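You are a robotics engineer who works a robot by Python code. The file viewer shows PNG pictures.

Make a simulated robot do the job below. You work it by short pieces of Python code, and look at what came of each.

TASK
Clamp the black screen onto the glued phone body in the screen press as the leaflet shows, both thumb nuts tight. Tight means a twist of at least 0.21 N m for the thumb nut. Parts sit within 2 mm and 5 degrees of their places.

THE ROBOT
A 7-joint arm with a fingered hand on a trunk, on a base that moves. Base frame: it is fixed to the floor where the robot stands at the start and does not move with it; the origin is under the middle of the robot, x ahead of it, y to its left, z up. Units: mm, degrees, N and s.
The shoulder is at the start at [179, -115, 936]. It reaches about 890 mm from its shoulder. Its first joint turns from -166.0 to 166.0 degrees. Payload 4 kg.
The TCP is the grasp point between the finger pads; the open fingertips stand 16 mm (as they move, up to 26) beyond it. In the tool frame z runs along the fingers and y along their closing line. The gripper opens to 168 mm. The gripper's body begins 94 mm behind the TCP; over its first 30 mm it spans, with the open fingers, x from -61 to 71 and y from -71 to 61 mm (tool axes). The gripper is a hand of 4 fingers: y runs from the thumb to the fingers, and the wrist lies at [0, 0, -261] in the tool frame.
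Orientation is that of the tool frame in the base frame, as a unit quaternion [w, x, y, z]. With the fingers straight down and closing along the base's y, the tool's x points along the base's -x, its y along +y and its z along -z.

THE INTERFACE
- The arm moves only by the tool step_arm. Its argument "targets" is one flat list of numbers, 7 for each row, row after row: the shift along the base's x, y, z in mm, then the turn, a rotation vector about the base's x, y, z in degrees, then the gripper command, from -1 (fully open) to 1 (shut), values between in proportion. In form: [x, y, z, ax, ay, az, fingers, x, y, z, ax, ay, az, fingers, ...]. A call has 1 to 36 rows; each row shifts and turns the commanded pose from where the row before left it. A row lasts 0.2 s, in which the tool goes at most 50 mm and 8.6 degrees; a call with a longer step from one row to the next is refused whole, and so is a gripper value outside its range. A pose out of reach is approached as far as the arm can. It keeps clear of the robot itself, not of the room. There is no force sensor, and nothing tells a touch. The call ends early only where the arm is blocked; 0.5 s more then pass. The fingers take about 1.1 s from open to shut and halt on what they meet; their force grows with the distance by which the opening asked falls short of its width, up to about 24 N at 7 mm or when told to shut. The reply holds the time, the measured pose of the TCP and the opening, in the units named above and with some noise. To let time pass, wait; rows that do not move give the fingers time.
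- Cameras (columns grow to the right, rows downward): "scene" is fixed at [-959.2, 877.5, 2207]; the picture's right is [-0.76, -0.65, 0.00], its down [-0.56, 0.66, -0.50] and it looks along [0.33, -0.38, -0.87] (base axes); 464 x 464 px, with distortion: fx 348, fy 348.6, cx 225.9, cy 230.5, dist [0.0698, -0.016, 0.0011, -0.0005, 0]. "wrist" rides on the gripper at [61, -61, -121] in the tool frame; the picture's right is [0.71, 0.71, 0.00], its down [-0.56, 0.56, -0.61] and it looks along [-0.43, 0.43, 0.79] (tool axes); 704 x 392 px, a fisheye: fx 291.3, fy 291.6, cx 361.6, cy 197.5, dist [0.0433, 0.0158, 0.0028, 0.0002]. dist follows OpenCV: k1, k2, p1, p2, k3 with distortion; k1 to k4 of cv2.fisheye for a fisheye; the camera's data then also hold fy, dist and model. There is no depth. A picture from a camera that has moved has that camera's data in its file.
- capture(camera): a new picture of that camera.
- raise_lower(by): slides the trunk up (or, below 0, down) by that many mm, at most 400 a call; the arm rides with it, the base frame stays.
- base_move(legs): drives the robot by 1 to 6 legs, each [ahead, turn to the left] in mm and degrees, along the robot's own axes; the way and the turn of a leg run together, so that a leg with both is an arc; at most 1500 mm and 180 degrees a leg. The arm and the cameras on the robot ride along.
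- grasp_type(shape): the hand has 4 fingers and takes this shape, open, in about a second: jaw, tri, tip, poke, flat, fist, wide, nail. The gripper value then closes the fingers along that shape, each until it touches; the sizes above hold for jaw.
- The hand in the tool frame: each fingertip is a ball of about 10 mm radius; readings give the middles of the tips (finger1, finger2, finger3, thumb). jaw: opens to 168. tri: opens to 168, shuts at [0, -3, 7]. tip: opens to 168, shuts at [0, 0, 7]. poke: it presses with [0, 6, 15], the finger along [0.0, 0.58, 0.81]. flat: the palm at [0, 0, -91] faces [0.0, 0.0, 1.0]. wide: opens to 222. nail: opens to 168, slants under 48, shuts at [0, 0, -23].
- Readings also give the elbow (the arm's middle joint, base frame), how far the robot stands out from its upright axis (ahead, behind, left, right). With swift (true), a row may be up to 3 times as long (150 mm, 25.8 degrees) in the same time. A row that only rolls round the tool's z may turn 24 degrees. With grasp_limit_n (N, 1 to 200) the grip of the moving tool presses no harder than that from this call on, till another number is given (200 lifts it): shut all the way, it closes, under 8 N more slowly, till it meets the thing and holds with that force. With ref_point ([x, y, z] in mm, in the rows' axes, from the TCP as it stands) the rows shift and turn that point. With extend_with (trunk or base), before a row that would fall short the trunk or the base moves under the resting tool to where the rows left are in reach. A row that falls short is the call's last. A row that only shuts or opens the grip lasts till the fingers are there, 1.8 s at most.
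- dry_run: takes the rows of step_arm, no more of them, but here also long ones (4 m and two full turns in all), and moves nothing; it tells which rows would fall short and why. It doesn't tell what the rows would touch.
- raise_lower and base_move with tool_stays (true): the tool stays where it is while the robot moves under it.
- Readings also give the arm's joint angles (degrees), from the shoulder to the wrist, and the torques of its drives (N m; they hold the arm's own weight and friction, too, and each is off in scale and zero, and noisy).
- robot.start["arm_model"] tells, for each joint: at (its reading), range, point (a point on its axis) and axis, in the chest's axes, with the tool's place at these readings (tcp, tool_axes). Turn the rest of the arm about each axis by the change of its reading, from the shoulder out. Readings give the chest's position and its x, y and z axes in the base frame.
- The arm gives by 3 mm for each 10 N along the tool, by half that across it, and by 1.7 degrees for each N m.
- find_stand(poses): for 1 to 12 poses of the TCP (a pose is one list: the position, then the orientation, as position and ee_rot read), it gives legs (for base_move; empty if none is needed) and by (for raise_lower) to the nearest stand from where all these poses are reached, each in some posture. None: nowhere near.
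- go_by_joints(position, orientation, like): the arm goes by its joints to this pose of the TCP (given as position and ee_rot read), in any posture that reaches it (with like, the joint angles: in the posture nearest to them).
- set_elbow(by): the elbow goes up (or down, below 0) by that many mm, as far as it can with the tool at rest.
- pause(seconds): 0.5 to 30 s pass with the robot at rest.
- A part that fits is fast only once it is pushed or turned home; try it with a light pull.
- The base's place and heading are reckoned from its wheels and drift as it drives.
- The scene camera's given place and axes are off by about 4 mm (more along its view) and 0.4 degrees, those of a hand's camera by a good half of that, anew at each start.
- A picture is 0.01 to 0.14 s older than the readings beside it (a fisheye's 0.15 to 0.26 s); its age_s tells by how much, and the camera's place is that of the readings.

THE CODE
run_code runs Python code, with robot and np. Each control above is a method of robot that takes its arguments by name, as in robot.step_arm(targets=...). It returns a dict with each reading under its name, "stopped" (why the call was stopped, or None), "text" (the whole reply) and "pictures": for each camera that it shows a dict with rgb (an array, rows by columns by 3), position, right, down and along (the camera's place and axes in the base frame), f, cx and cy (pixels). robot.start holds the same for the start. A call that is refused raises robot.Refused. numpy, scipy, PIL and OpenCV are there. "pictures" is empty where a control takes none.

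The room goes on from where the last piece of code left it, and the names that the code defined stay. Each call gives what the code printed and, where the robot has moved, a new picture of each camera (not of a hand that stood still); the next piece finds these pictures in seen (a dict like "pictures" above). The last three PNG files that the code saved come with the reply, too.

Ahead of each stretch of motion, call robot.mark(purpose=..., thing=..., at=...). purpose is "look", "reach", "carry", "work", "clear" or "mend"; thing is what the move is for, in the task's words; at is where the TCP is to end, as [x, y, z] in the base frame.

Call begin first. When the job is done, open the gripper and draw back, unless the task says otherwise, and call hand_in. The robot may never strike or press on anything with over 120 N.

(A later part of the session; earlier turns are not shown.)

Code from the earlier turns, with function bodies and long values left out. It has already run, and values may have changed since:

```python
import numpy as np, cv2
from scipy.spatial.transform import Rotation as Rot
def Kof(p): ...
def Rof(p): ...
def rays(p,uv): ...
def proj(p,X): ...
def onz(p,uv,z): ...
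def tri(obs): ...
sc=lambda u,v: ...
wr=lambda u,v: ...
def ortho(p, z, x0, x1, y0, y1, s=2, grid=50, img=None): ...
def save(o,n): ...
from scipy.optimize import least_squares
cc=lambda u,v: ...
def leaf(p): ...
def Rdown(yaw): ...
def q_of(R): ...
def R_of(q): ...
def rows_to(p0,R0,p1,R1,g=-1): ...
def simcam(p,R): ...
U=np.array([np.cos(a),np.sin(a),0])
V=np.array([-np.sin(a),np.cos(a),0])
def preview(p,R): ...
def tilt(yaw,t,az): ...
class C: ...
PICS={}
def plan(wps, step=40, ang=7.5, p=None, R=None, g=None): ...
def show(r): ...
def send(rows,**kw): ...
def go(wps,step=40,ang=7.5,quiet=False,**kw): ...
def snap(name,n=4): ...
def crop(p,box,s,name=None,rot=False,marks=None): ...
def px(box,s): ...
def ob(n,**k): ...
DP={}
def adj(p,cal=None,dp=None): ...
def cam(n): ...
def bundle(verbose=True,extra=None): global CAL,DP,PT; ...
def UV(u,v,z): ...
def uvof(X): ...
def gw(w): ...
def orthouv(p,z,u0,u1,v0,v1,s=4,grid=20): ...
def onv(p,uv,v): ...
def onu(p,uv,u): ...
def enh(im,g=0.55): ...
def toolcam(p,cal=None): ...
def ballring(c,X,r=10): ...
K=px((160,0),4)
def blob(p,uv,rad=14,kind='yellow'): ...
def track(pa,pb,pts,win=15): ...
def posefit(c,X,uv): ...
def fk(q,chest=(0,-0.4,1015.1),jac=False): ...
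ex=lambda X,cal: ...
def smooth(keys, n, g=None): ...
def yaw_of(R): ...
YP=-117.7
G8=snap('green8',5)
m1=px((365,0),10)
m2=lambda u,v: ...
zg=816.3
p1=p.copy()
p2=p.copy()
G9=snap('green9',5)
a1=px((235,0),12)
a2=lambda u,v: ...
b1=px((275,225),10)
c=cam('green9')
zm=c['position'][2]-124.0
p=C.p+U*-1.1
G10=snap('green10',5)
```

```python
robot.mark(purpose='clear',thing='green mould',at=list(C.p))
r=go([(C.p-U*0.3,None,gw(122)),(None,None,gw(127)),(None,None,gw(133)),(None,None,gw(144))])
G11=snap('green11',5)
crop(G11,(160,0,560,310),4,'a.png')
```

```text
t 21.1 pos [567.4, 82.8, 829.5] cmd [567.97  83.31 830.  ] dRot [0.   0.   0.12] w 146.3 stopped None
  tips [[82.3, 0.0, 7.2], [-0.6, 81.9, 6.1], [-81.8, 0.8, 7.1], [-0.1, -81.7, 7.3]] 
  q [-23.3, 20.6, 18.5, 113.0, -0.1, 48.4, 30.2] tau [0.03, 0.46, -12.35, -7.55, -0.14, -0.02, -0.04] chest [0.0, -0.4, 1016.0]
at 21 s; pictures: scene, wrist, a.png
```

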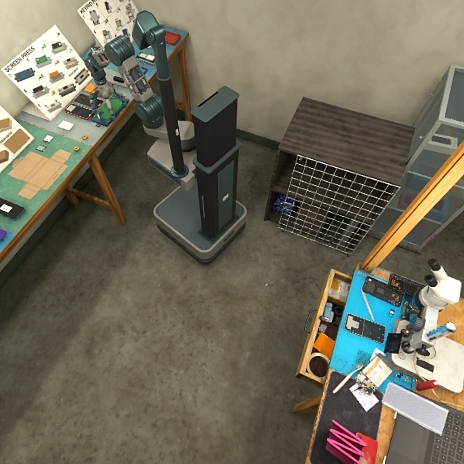

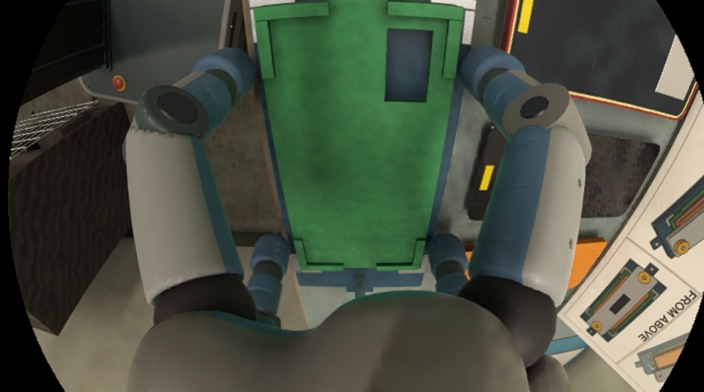

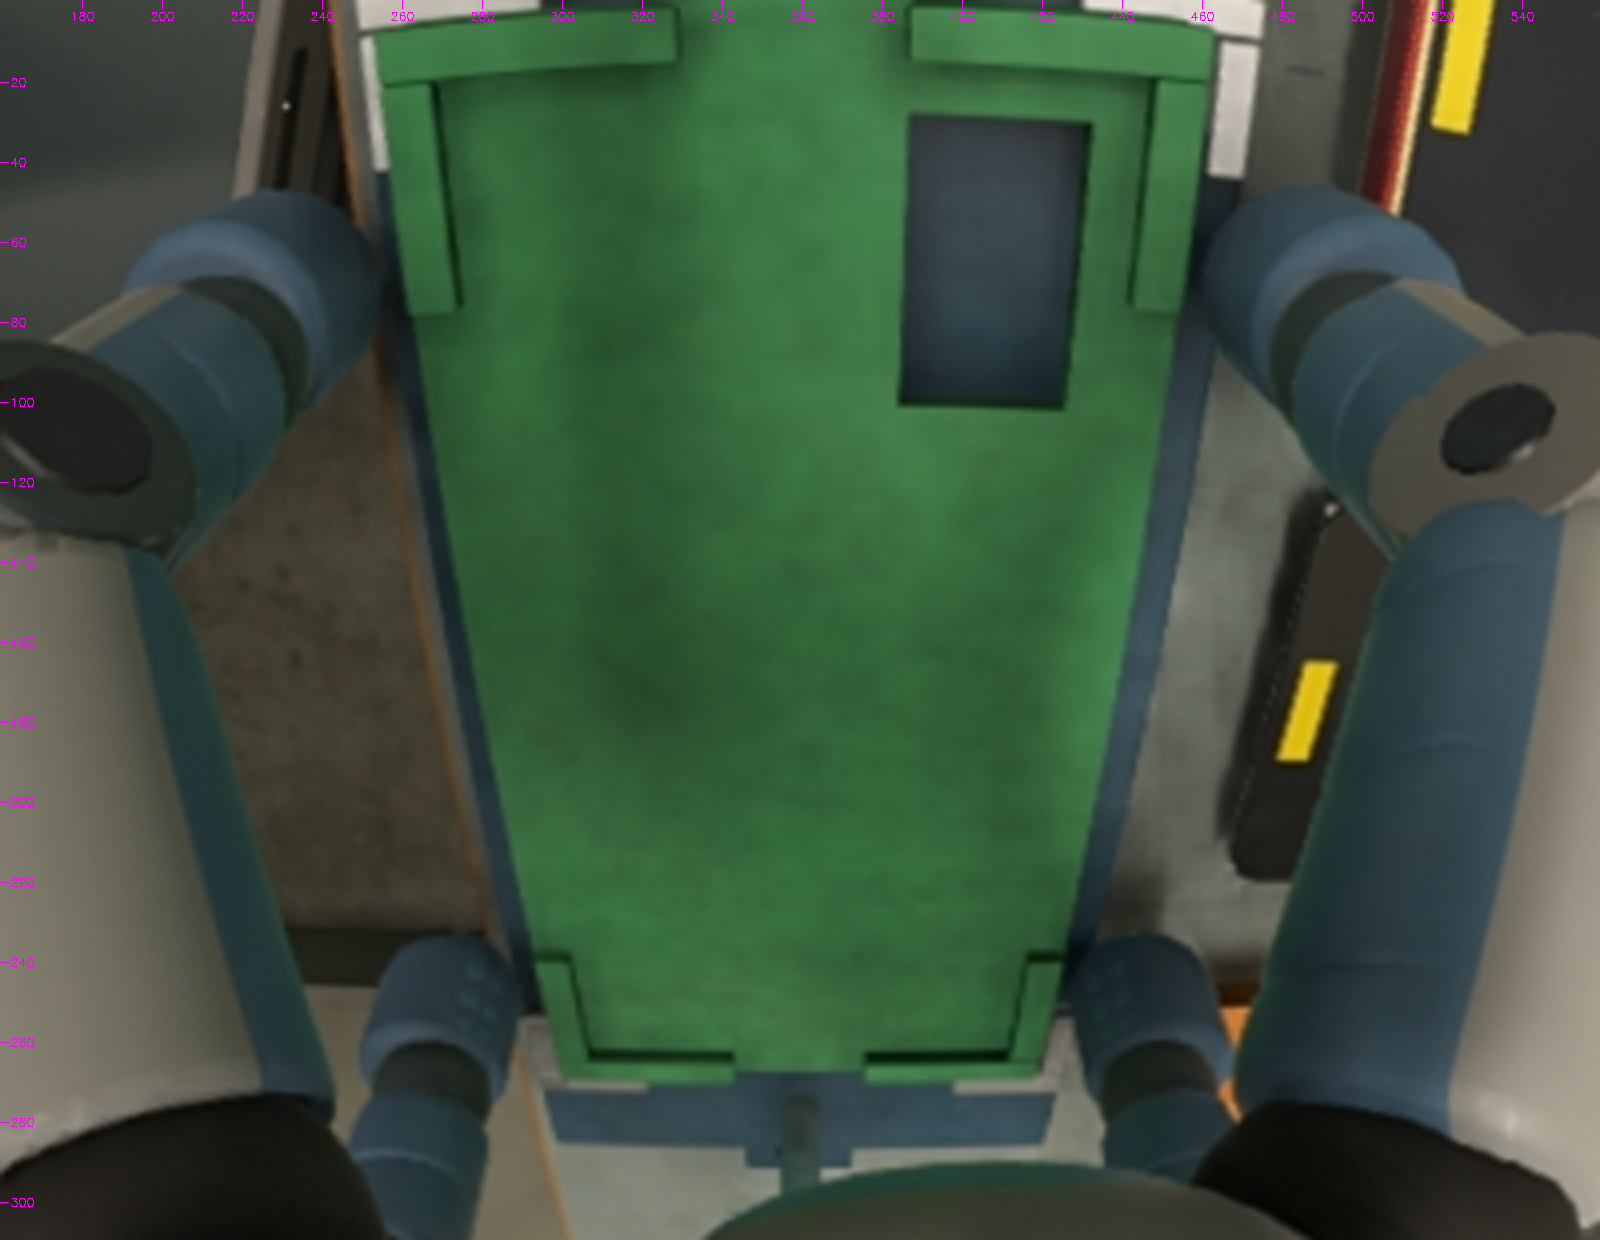

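```python
save(np.vstack([crop(G11,(235,0,360,50),12),crop(G11,(360,0,485,50),12)]),'b.png')
save(enh(crop(G11,(275,225,435,305),10),.7),'c.png')
# features on the mould: (uv in green10, depth offset below guide top, guess in green11)
K2=px((160,0),4)
fe=[(a1(385,272),0,K2(436,82)),(a1(1133,208),0,K2(678,62)),(a2(345,812),0,K2(910,61)),(a2(1095,872),0,K2(1155,78)),
    (a2(335,972),3,K2(909,113)),(a2(908,1005),3,K2(1092,122)),(K(903,425),3,K2(898,404)),(K(1070,429),3,K2(1064,409)),
    (K(453,324),0,K2(458,312)),(K(1143,326),0,K2(1133,311)),
    (b1(305,468),0,K2(589,1055)),(b1(672,470),0,K2(733,1056)),(b1(1005,470),0,K2(865,1057)),(b1(1376,468),0,K2(1009,1054)),(b1(250,210),0,K2(569,957)),(b1(1422,216),0,K2(1028,957))]
def track2(pa,pb,pts,guess,win=13):
    a=cv2.cvtColor(pa['rgb'],cv2.COLOR_RGB2GRAY).astype(np.float32); b=cv2.cvtColor(pb['rgb'],cv2.COLOR_RGB2GRAY).astype(np.float32)
    q,s,e=cv2.calcOpticalFlowPyrLK(np.clip(a*1.4,0,255).astype(np.uint8),np.clip(b*1.4,0,255).astype(np.uint8),np.float32(pts).reshape(-1,1,2),np.float32(guess).reshape(-1,1,2),winSize=(win,win),maxLevel=0,criteria=(3,50,0.001),flags=cv2.OPTFLOW_USE_INITIAL_FLOW)
    return q.reshape(-1,2)
uvA=np.array([f[0] for f in fe]); uvB=track2(G10,G11,uvA,[f[2] for f in fe],9); print((uvB-np.array([f[2] for f in fe])).T)
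c10=cam('green10'); c11=cam('green11')
XM=np.array([onz(c10,[f[0]],c10['position'][2]-124-f[1])[0] for f in fe]); Cm=XM.mean(0)
def objfit(c,X,uv,C0):
    mv=lambda d:Rot.from_rotvec(d[:3],degrees=True).apply(X-C0)+C0+d[3:]
    r=least_squares(lambda d:(proj(c,mv(d))-uv).ravel(),np.zeros(6),loss='soft_l1',f_scale=.4); return r.x,mv(r.x),r.fun
d,Xn,res=objfit(c11,XM,uvB,Cm); print(d,np.abs(res).mean()); print(uvof(Xn)); print(c10['position'],c11['position'])
```

```text
[[ -0.98  -0.82   0.55   0.3   -0.24   1.01   0.44   0.31  -0.12  18.2   -0.03  -0.03  -0.21   0.22  -1.03   0.95]
 [  0.24   0.01  -0.86  -0.11  -0.37   0.13   0.57   0.52  -0.16 -30.99   0.55   0.44   0.16   0.76  -0.6   -0.14]]
[ 1.53  0.23  0.4  -1.98  0.84 -3.65] 1.7055630684628031
[[ 528.86   -0.81  825.18]
 [ 554.37    0.28  825.31]
 [ 577.76    0.71  825.4 ]
 [ 603.25    0.99  825.5 ]
 [ 578.01   -4.93  822.25]
 [ 598.05   -4.51  822.34]
 [ 579.19  -38.75  821.35]
 [ 598.59  -38.17  821.44]
 [ 529.31  -26.15  824.51]
 [ 604.43  -24.5   824.83]
 [ 531.94 -156.46  821.03]
 [ 557.79 -155.25  821.16]
 [ 580.86 -154.63  821.26]
 [ 606.92 -154.44  821.36]
 [ 531.33 -129.6   821.75]
 [ 605.93 -128.17  822.06]]
[544.03 166.6  951.32] [542.13 166.1  951.62]
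at 21 s; pictures: b.png, c.png
```

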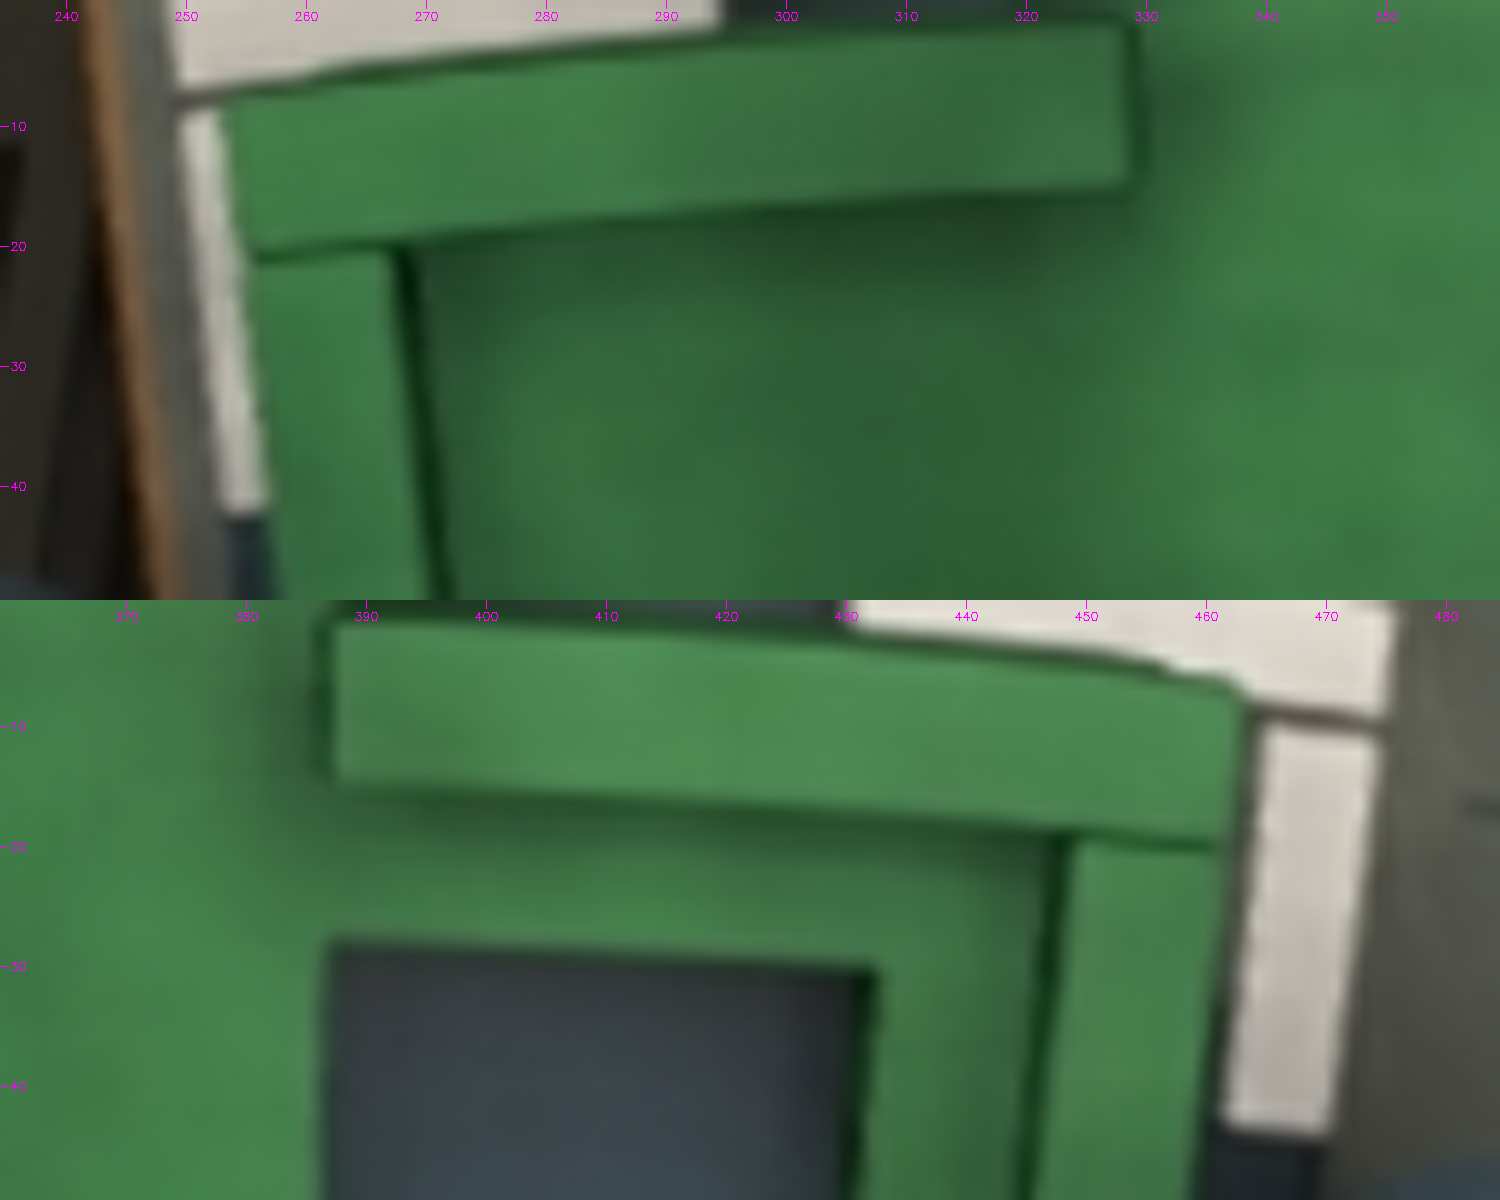

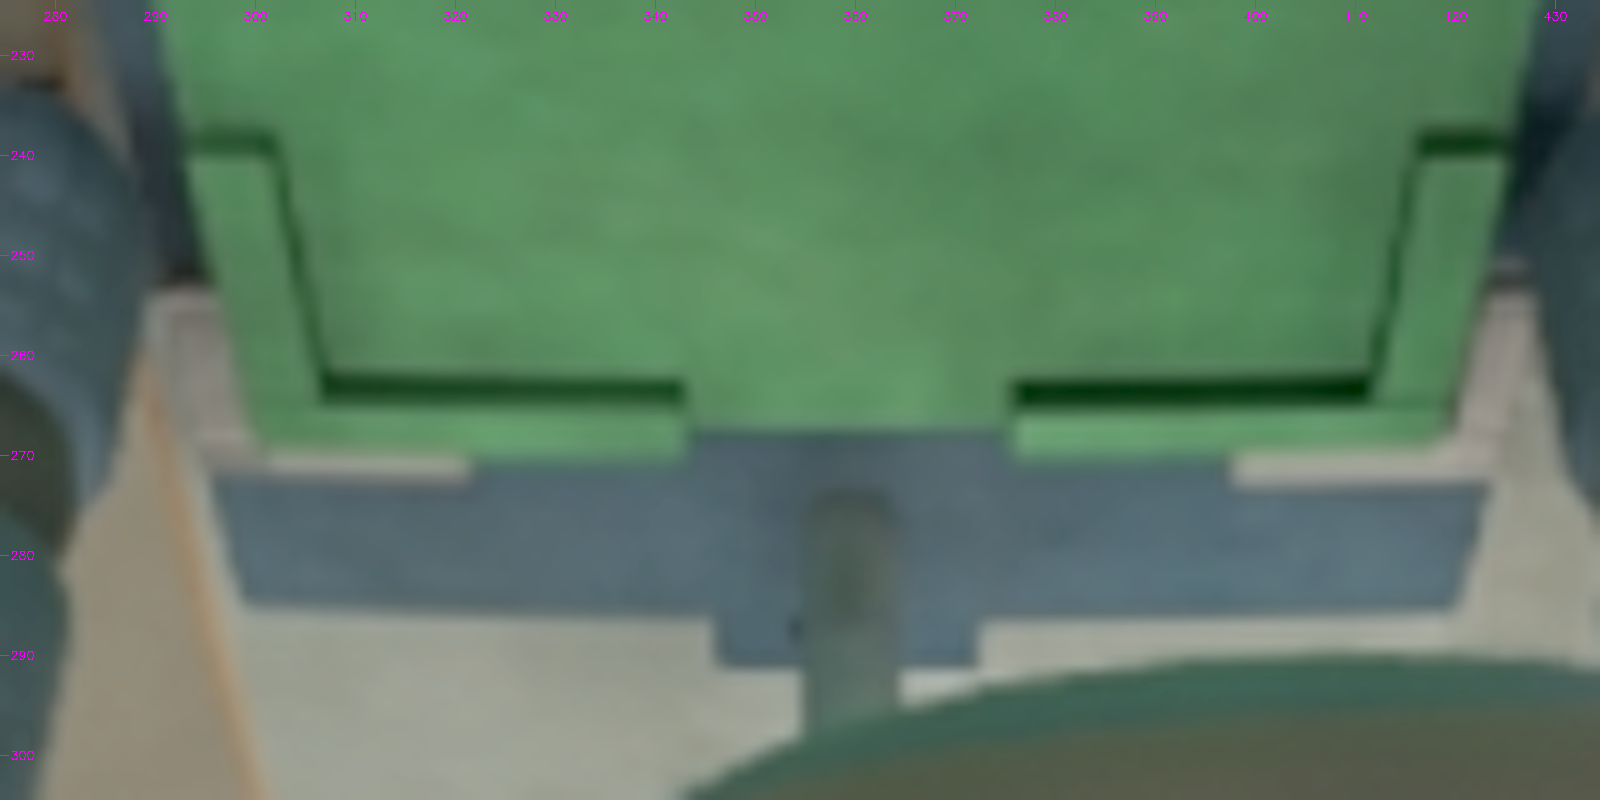

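```python
c=c11; print('cam',uvof(c['position']),'tcp',uvof(C.p),uvof(fk(C.last['joint angles'],C.last['chest position'])[0]))
print('left guides',uvof(onz(c,[a1(175,92),a1(722,26),a2(850,628),a2(1388,717),a2(1263,725),a2(1223,1122)],zg)))
print('right guides',uvof(onz(c,[b1(470,484),b1(1232,487),b1(1492,482)],zg)))
print('mould L',uvof(onz(c,[a1(218,103),a1(1128,24),a2(333,620),a2(1245,685)],825.3)))
print('mould R',uvof(onz(c,[b1(260,448),b1(688,461),b1(1012,461),b1(1453,445)],821.1)))
```

```text
cam [566.97   6.28 951.62] tcp [568.39 -80.44 830.  ] [568.3  -81.26 829.74]
left guides [[518.22   5.24 816.3 ]
 [538.89   5.99 816.3 ]
 [596.85   7.25 816.3 ]
 [617.44   6.54 816.3 ]
 [612.65   5.56 816.3 ]
 [613.16  -9.59 816.3 ]]
right guides [[ 540.83 -172.8   816.3 ]
 [ 598.92 -172.08  816.3 ]
 [ 619.22 -171.93  816.3 ]]
mould L [[522.98   4.77 825.3 ]
 [554.35   5.57 825.3 ]
 [577.56   6.11 825.3 ]
 [608.8    6.89 825.3 ]]
mould R [[ 526.51 -162.99  821.1 ]
 [ 557.9  -163.01  821.1 ]
 [ 581.36 -162.57  821.1 ]
 [ 613.63 -161.03  821.1 ]]
at 21 s; pictures: none, as the robot has not moved
```

```python
p=C.p+U*2.6; p[2]=830.3
robot.mark(purpose='mend',thing='green mould',at=list(p-V*1.8))
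r=go([(p,None,gw(134)),(None,None,gw(123))],grasp_limit_n=3)
r=go([(p-V*1.8,None,None)])
G12=snap('green12',5)
save(np.vstack([crop(G12,(235,0,360,50),12),crop(G12,(360,0,485,50),12)]),'a.png')
save(enh(crop(G12,(275,225,435,305),10),.7),'b.png')
```

```text
t 22.1 pos [569.8, 84.4, 829.5] cmd [570.47  84.04 830.3 ] dRot [0.   0.   0.12] w 128.2 stopped None
  tips [[72.7, 0.0, 7.3], [0.3, 72.2, 6.6], [-73.6, 0.0, 6.8], [0.1, -72.7, 7.6]] 
  q [-23.3, 20.4, 18.9, 112.4, -0.1, 48.6, 30.4] tau [-0.19, 0.29, -12.86, -7.16, 0.01, -0.17, -0.03] chest [0.0, -0.4, 1016.0]
t 22.5 pos [570.0, 84.0, 829.5] cmd [570.98  82.32 830.3 ] dRot [0.   0.   0.12] w 127.7 stopped None
  tips [[72.7, 0.0, 7.3], [0.3, 72.2, 6.6], [-73.6, 0.0, 6.8], [0.1, -72.7, 7.6]] 
  q [-23.2, 20.4, 19.0, 112.3, -0.1, 48.7, 30.3] tau [0.48, 0.64, -12.86, -8.26, -0.02, -0.27, -0.06] chest [-0.1, -0.3, 1016.0]
at 22 s; pictures: scene, wrist, a.png, b.png
```

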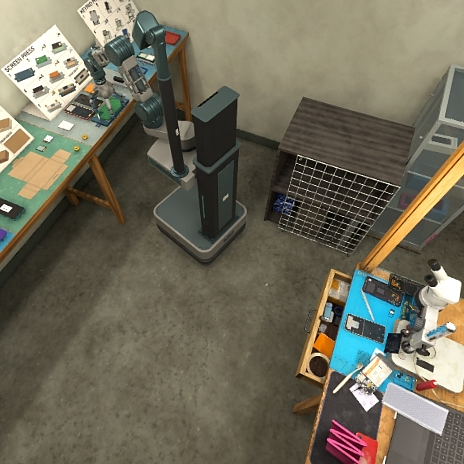

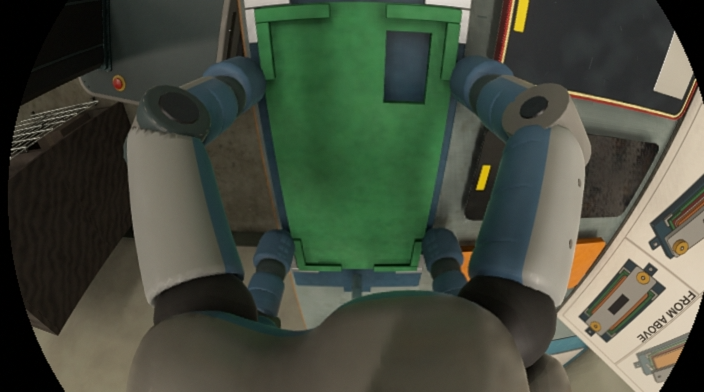

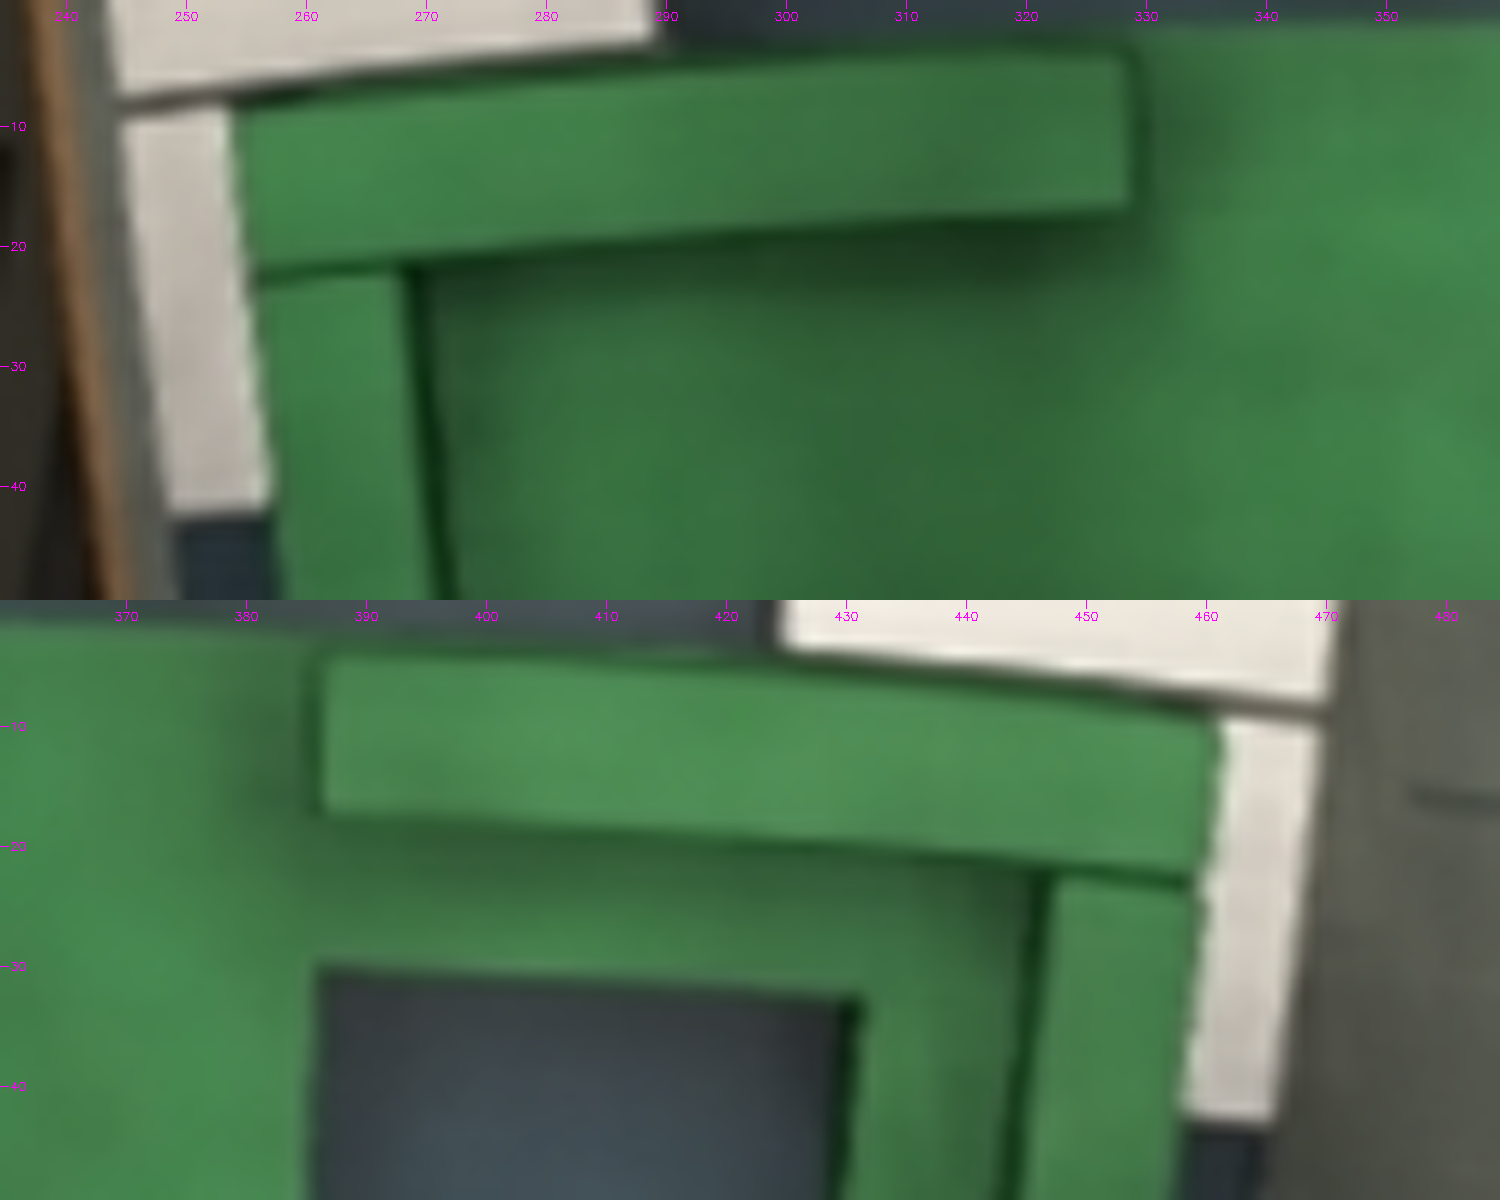

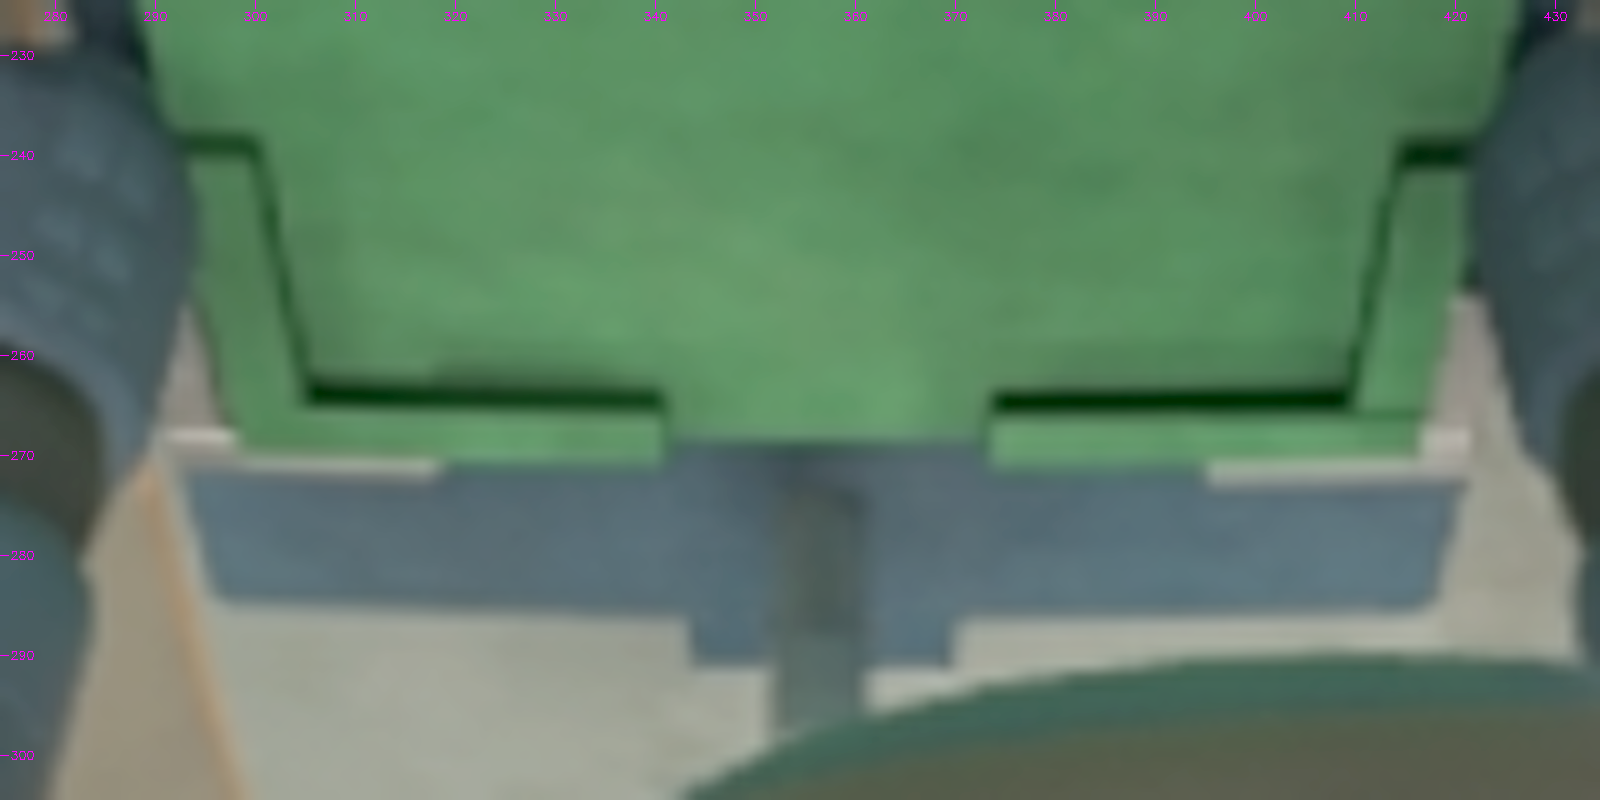

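```python
r=go([(C.p-V*1.0,None,None),(None,None,None),(None,None,gw(130)),(None,None,gw(140))])
G13=snap('green13',5)
uvB=track2(G11,PICS['green13'],np.delete(uvB,9,0),np.delete(uvB,9,0)+[-1,1],11) if False else uvB
save(np.vstack([crop(G13,(235,0,360,50),12),crop(G13,(360,0,485,50),12)]),'a.png')
save(enh(crop(G13,(275,225,435,305),10),.7),'b.png')
```

```text
t 23.7 pos [571.2, 80.0, 830.3] cmd [571.26  81.36 830.3 ] dRot [0.   0.   0.12] w 140.7 stopped None
  tips [[79.1, 0.2, 6.7], [-0.5, 78.8, 7.4], [-80.3, 0.5, 6.9], [-0.1, -81.0, 6.4]] 
  q [-22.9, 20.4, 19.0, 112.1, -0.2, 48.8, 30.0] tau [0.19, 0.34, -13.04, -7.17, -0.03, -0.09, -0.05] chest [0.1, -0.4, 1016.0]
at 24 s; pictures: scene, wrist, a.png, b.png
```

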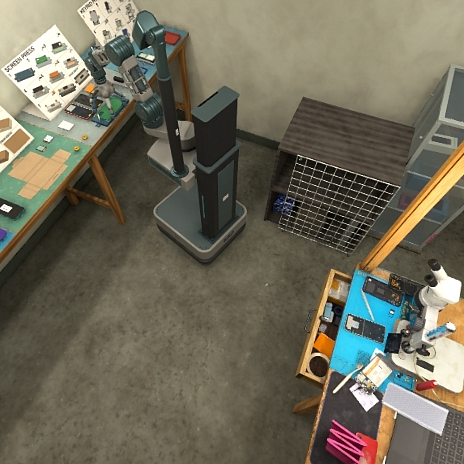

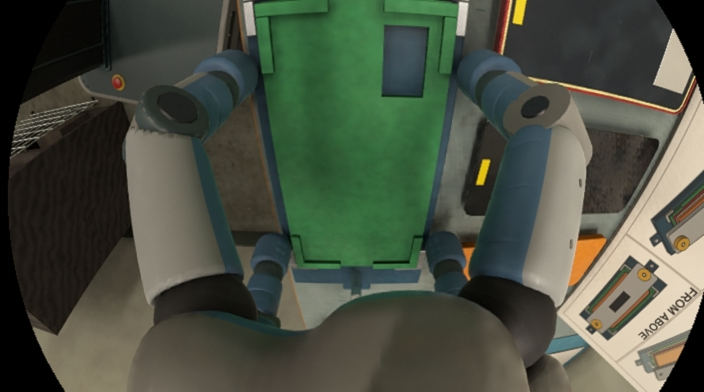

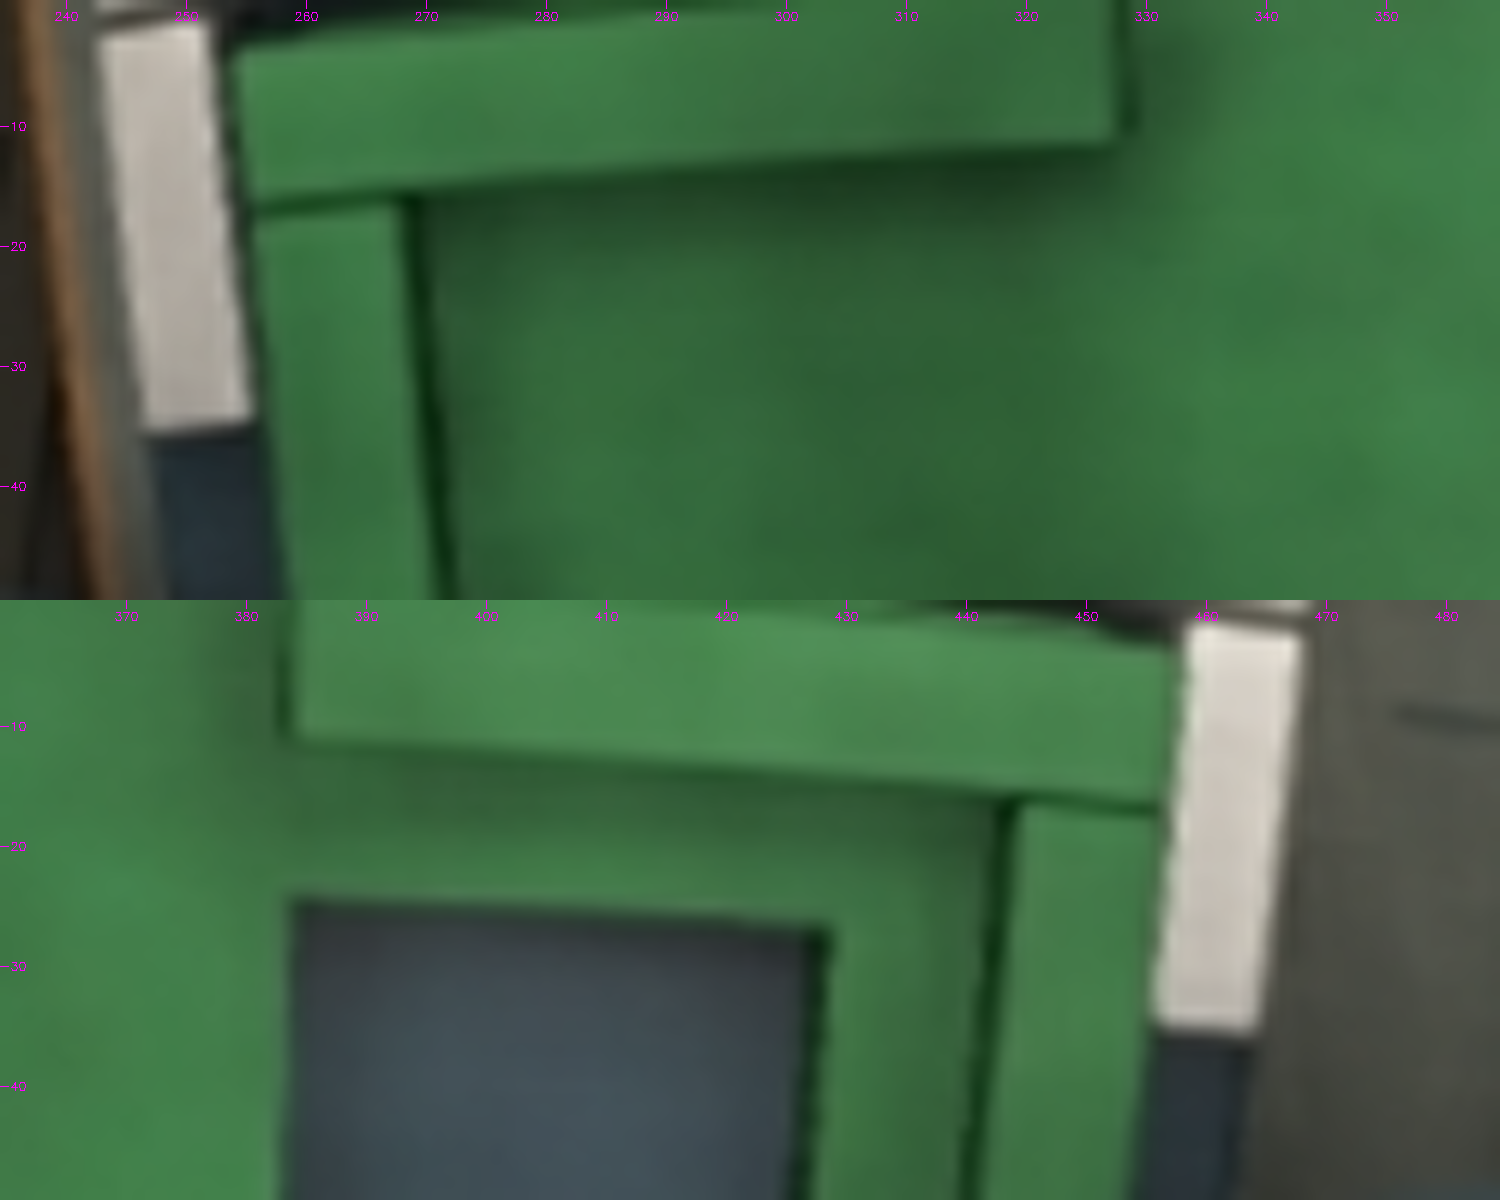

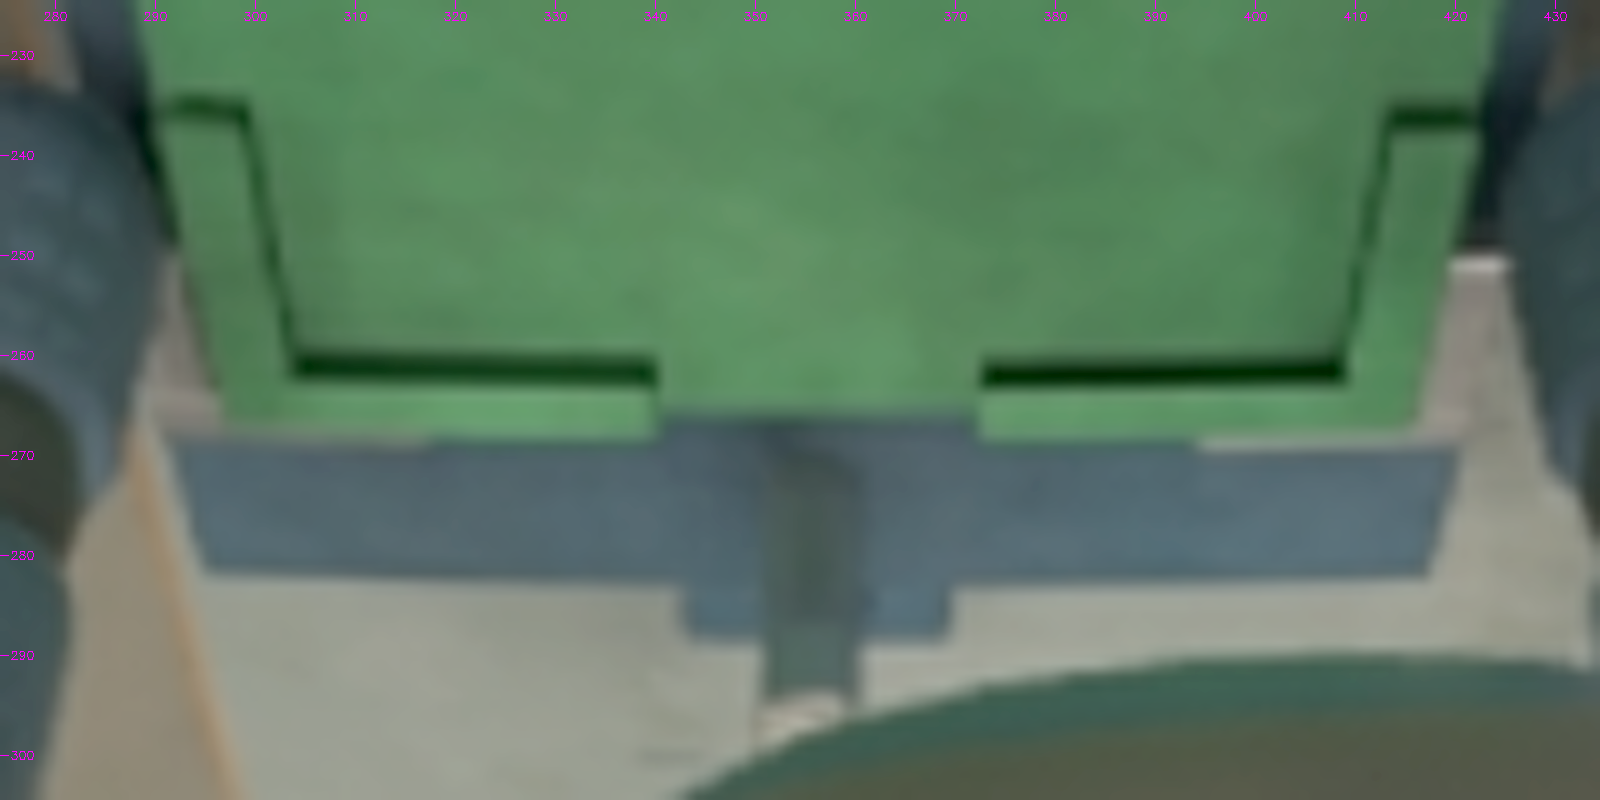

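```python
o1=px((240,0),13); o2=lambda u,v:px((360,0),13)(u,v-585)
ob('gNLin',green8=o1(672,15),mid=m1(318,241)); ob('gFLin',green8=o2(760,598),mid=m1(292,927))
ob('gNLin',green11=a1(722,26)); ob('gFLin',green11=a2(850,628))
ob('scr yellow',green8=blob(G8,K(1270,671),20),green11=blob(G11,K(1306,710),20),green13=blob(G13,(483,171),20))
ob('g farL end2',green13=a2(1205,1030),green11=a2(1275,1128))
ob('earR1',green13=b1(683,638),green11=b1(716,666),mid=m2(778,658),green8=px((285,235),10)(577,470))
ob('base nearR',green13=b1(203,573),green11=b1(243,604))
bundle(False,ex)
for k in DP: print(k,DP[k])
for n in PT: 
    if n.startswith(('g ','gN','gF','stud','base','body','scr','nut','earR')): print(n,uvof(PT[n]))
save(np.hstack([orthouv(cam('mid'),814.4,625,810,-45,60,7,10),orthouv(cam('green1'),814.4,625,810,-45,60,7,10)]),'a.png')
```

```text
CAL [ 0.14 -0.16 -0.02  2.25 -1.01 -0.93] sd [0.1  0.09 0.12 0.49 0.41 0.35]
green1 [-0.06  0.14  0.07 -0.36 -0.28 -0.82]
green11 [-0.01  0.01  0.03  0.25 -0.45 -0.99]
green13 [ 0.05 -0.02  0.01  0.55  0.03 -0.46]
green2 [-0.1   0.03  0.05  0.4  -0.44 -0.03]
green8 [-0.01  0.02 -0.03 -0.58  0.66  1.01]
leaf [ 0.08  0.08 -0.02 -1.32 -0.    0.08]
mid [ 0.2  -0.33 -0.06  0.49  0.28  0.94]
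start [ 0.03 -0.1   0.01  0.1   0.25  0.24]
body yellow [644.5    9.88 814.4 ]
nut2 [563.6  243.12 812.96]
scr yellow [648.13 -85.91 809.15]
studL [568.95  19.99 858.16]
studR [ 571.48 -177.35  857.95]
base farL [619.22  36.28 812.28]
base nearR [ 521.53 -193.29  812.71]
g farL end [597.34   9.32 817.36]
g farL end2 [616.41  -8.57 816.65]
g nearL end [540.54   9.07 816.13]
g nearR end2 [ 524.32 -149.23  815.58]
g nearR c [ 522.54 -170.22  815.5 ]
nut1 [574.9  156.86 813.57]
scr hl1 [ 645.04 -119.67  806.18]
scr hl2 [643.57 -52.6  807.42]
g farL c [618.15  12.43 816.75]
scratch [676.3   67.61 798.48]
gNLin [540.66   6.62 816.  ]
gFLin [599.3    7.73 811.12]
earR1 [ 560.28 -214.8   802.95]
at 24 s; pictures: a.png
```

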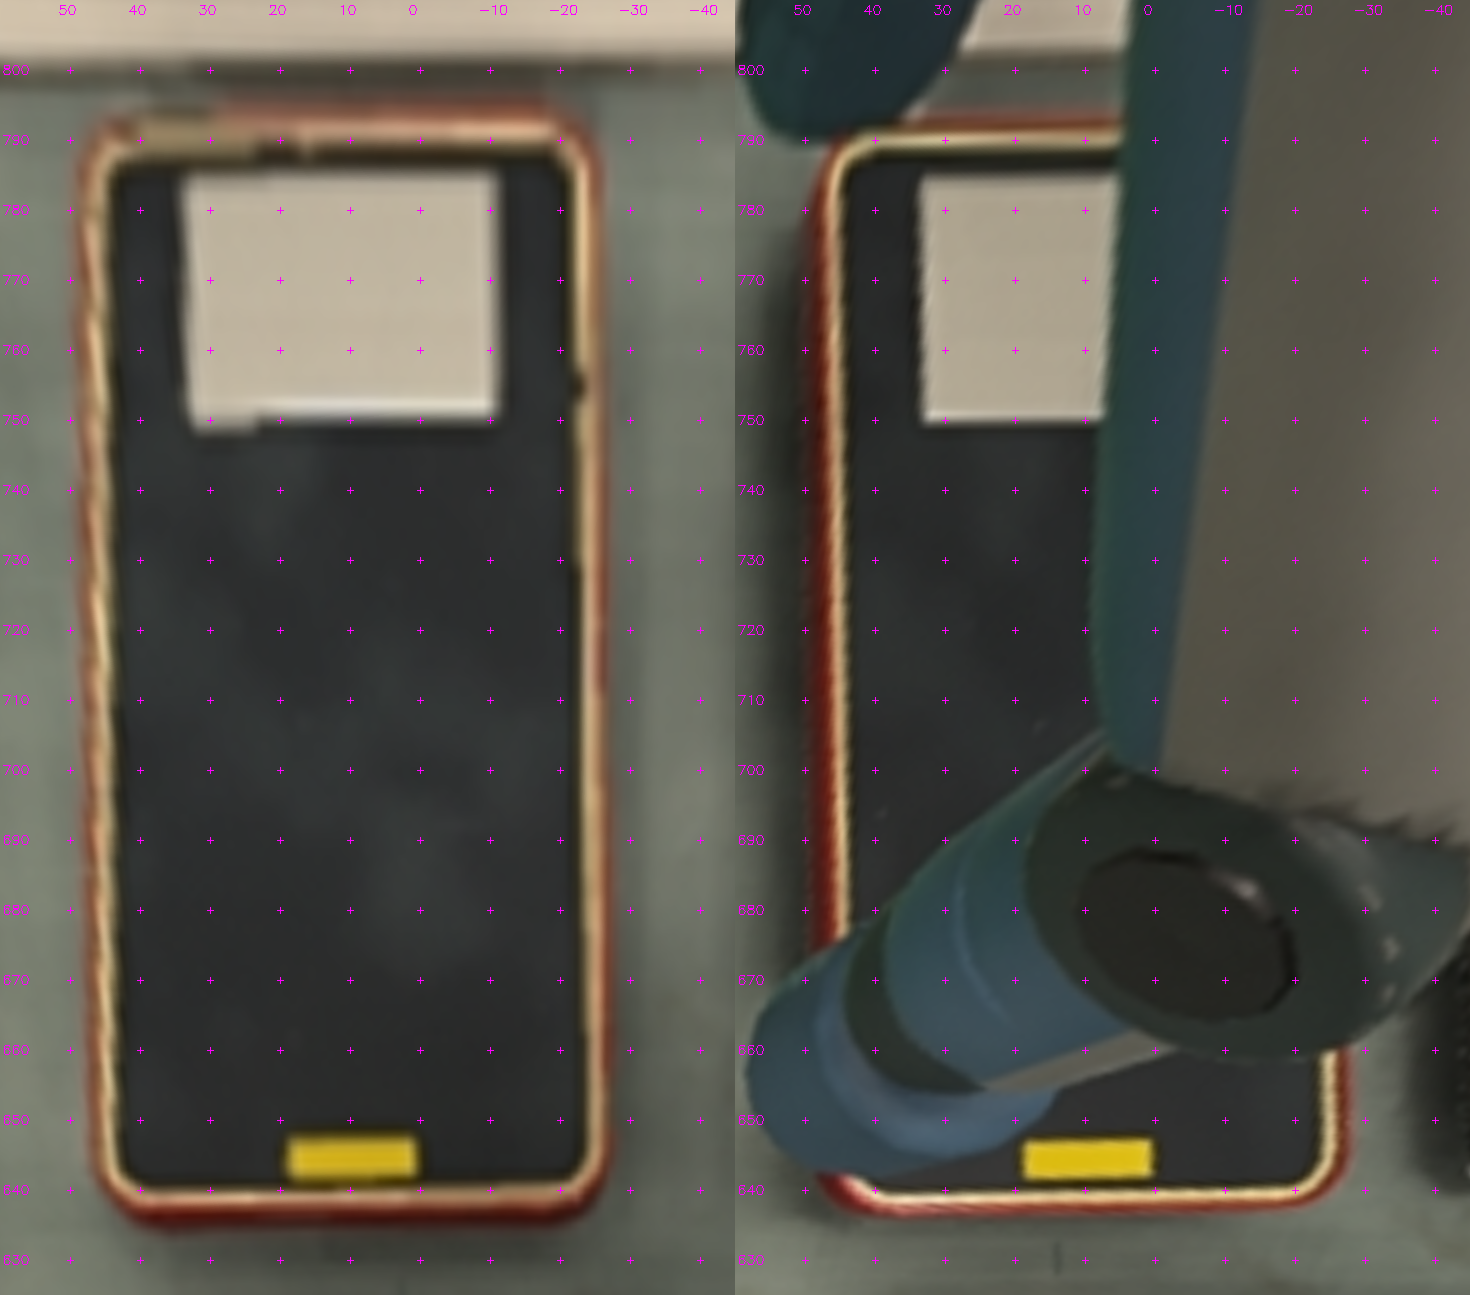

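```python
YB=17.1-45-0.2
pb=UV(714.8,10.7,848)+[0.6,0.9,0]
robot.mark(purpose='reach',thing='phone body',at=list(pb))
y0=yaw_of(C.R); p0=C.p.copy()
wp=smooth([(0,p0,y0),(0.12,p0+[0,0,30],y0),(0.25,p0+[4,2,56],y0+8),(0.55,UV(640,-45,893),y0+48),(0.85,pb+[-4,-3,26],YB-7),(1,pb,YB)],16,g=([0,.3,.8,1],[C.g,C.g,gw(124),gw(124)]))
rows,*_=plan(wp); print(len(rows),robot.dry_run(targets=[float(x) for r in rows for x in r])['text'])
r=go(wp)
B1=snap('body1',5)
save(orthouv(cam('body1'),814.4,625,810,-70,80,7,10),'a.png')
```

```text
18 every row is in reach
fingertips at the last pose, as now bent (base frame): [[614.0, 249.0, 841.0], [720.0, 282.0, 841.0], [754.0, 175.0, 841.0], [646.0, 142.0, 841.0]]
t 27.7 pos [684.2, 213.2, 848.0] cmd [683.3  212.98 848.  ] dRot [-0.06  0.25  0.19] w 125.1 stopped None
  tips [[72.5, 0.7, 6.9], [0.0, 71.5, 6.3], [-70.7, 0.1, 7.3], [-0.3, -71.6, 7.0]] 
  q [-16.7, -2.8, 45.7, 64.5, -0.2, 70.0, -42.3] tau [-0.02, 0.2, -19.51, -8.48, 0.05, -0.1, 0.0] chest [0.2, -0.3, 1016.0]
at 28 s; pictures: scene, wrist, a.png
```

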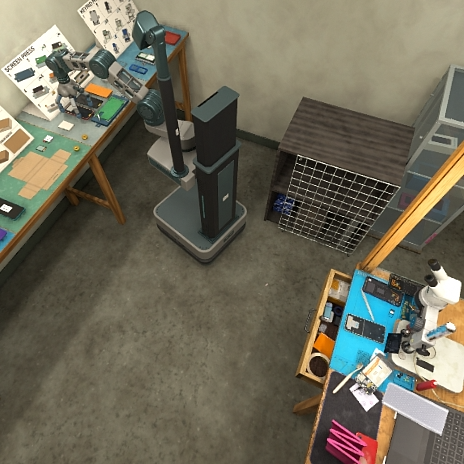

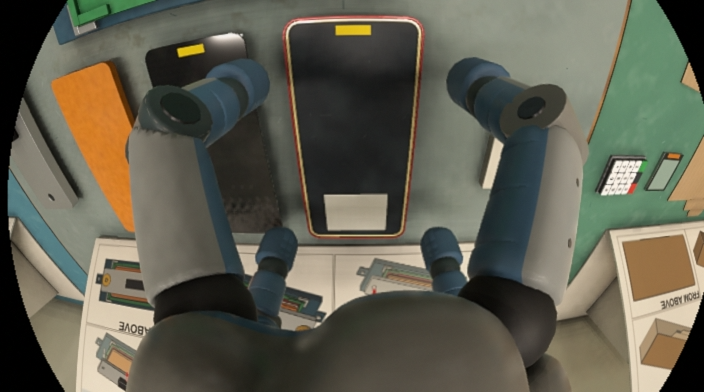

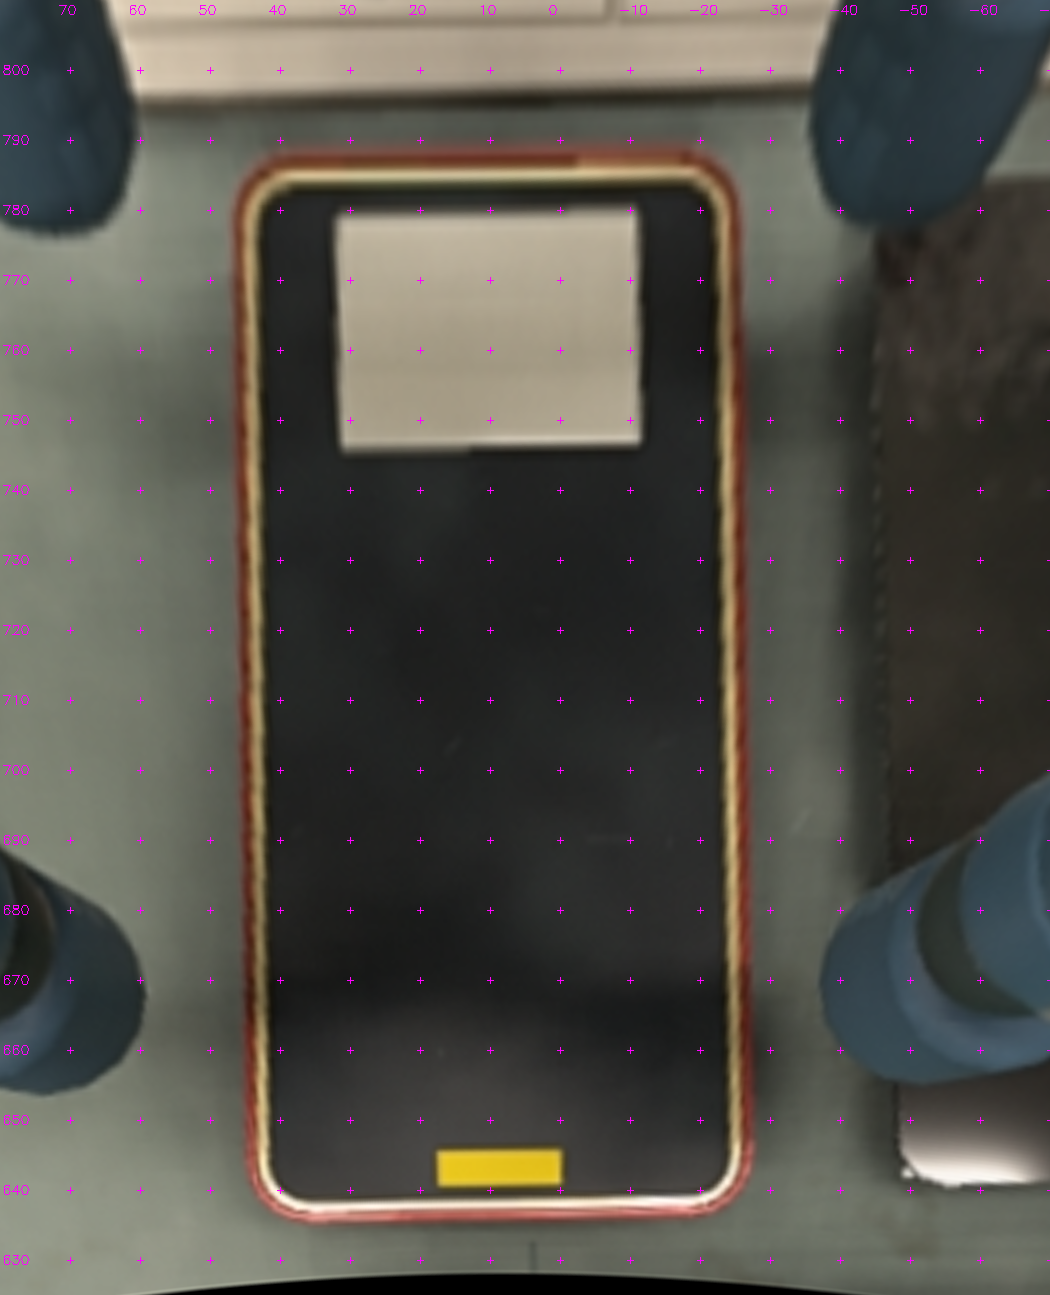

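```python
print(cam('body1')['position'],B1['position'],fk(C.last['joint angles'],C.last['chest position'])[0])
for k in ['mid','green1','green2','green8','green11','green13']: print(k,PICS[k]['position'],cam(k)['position'])
crop(B1,(265,0,455,250),6,'a.png'); crop(B1,(10,0,270,245),5,'b.png'); crop(B1,(560,80,704,245),6,'c.png')
```

```text
[599.53 189.35 969.72] [601.5 187.6 969.6] [683.83 212.49 847.58]
mid [ 507.8  125.7 1054.9] [ 506.34  127.74 1055.96]
green1 [560.9 289.5 990.1] [558.59 290.98 989.39]
green2 [565.  293.5 946.1] [563.46 294.84 946.18]
green8 [546.6 165.2 959.2] [547.75 167.85 960.32]
green11 [541.5 165.7 951.5] [543.48 167.23 950.63]
green13 [544.7 162.8 952.3] [546.98 164.81 951.96]
at 28 s; pictures: a.png, b.png, c.png
```

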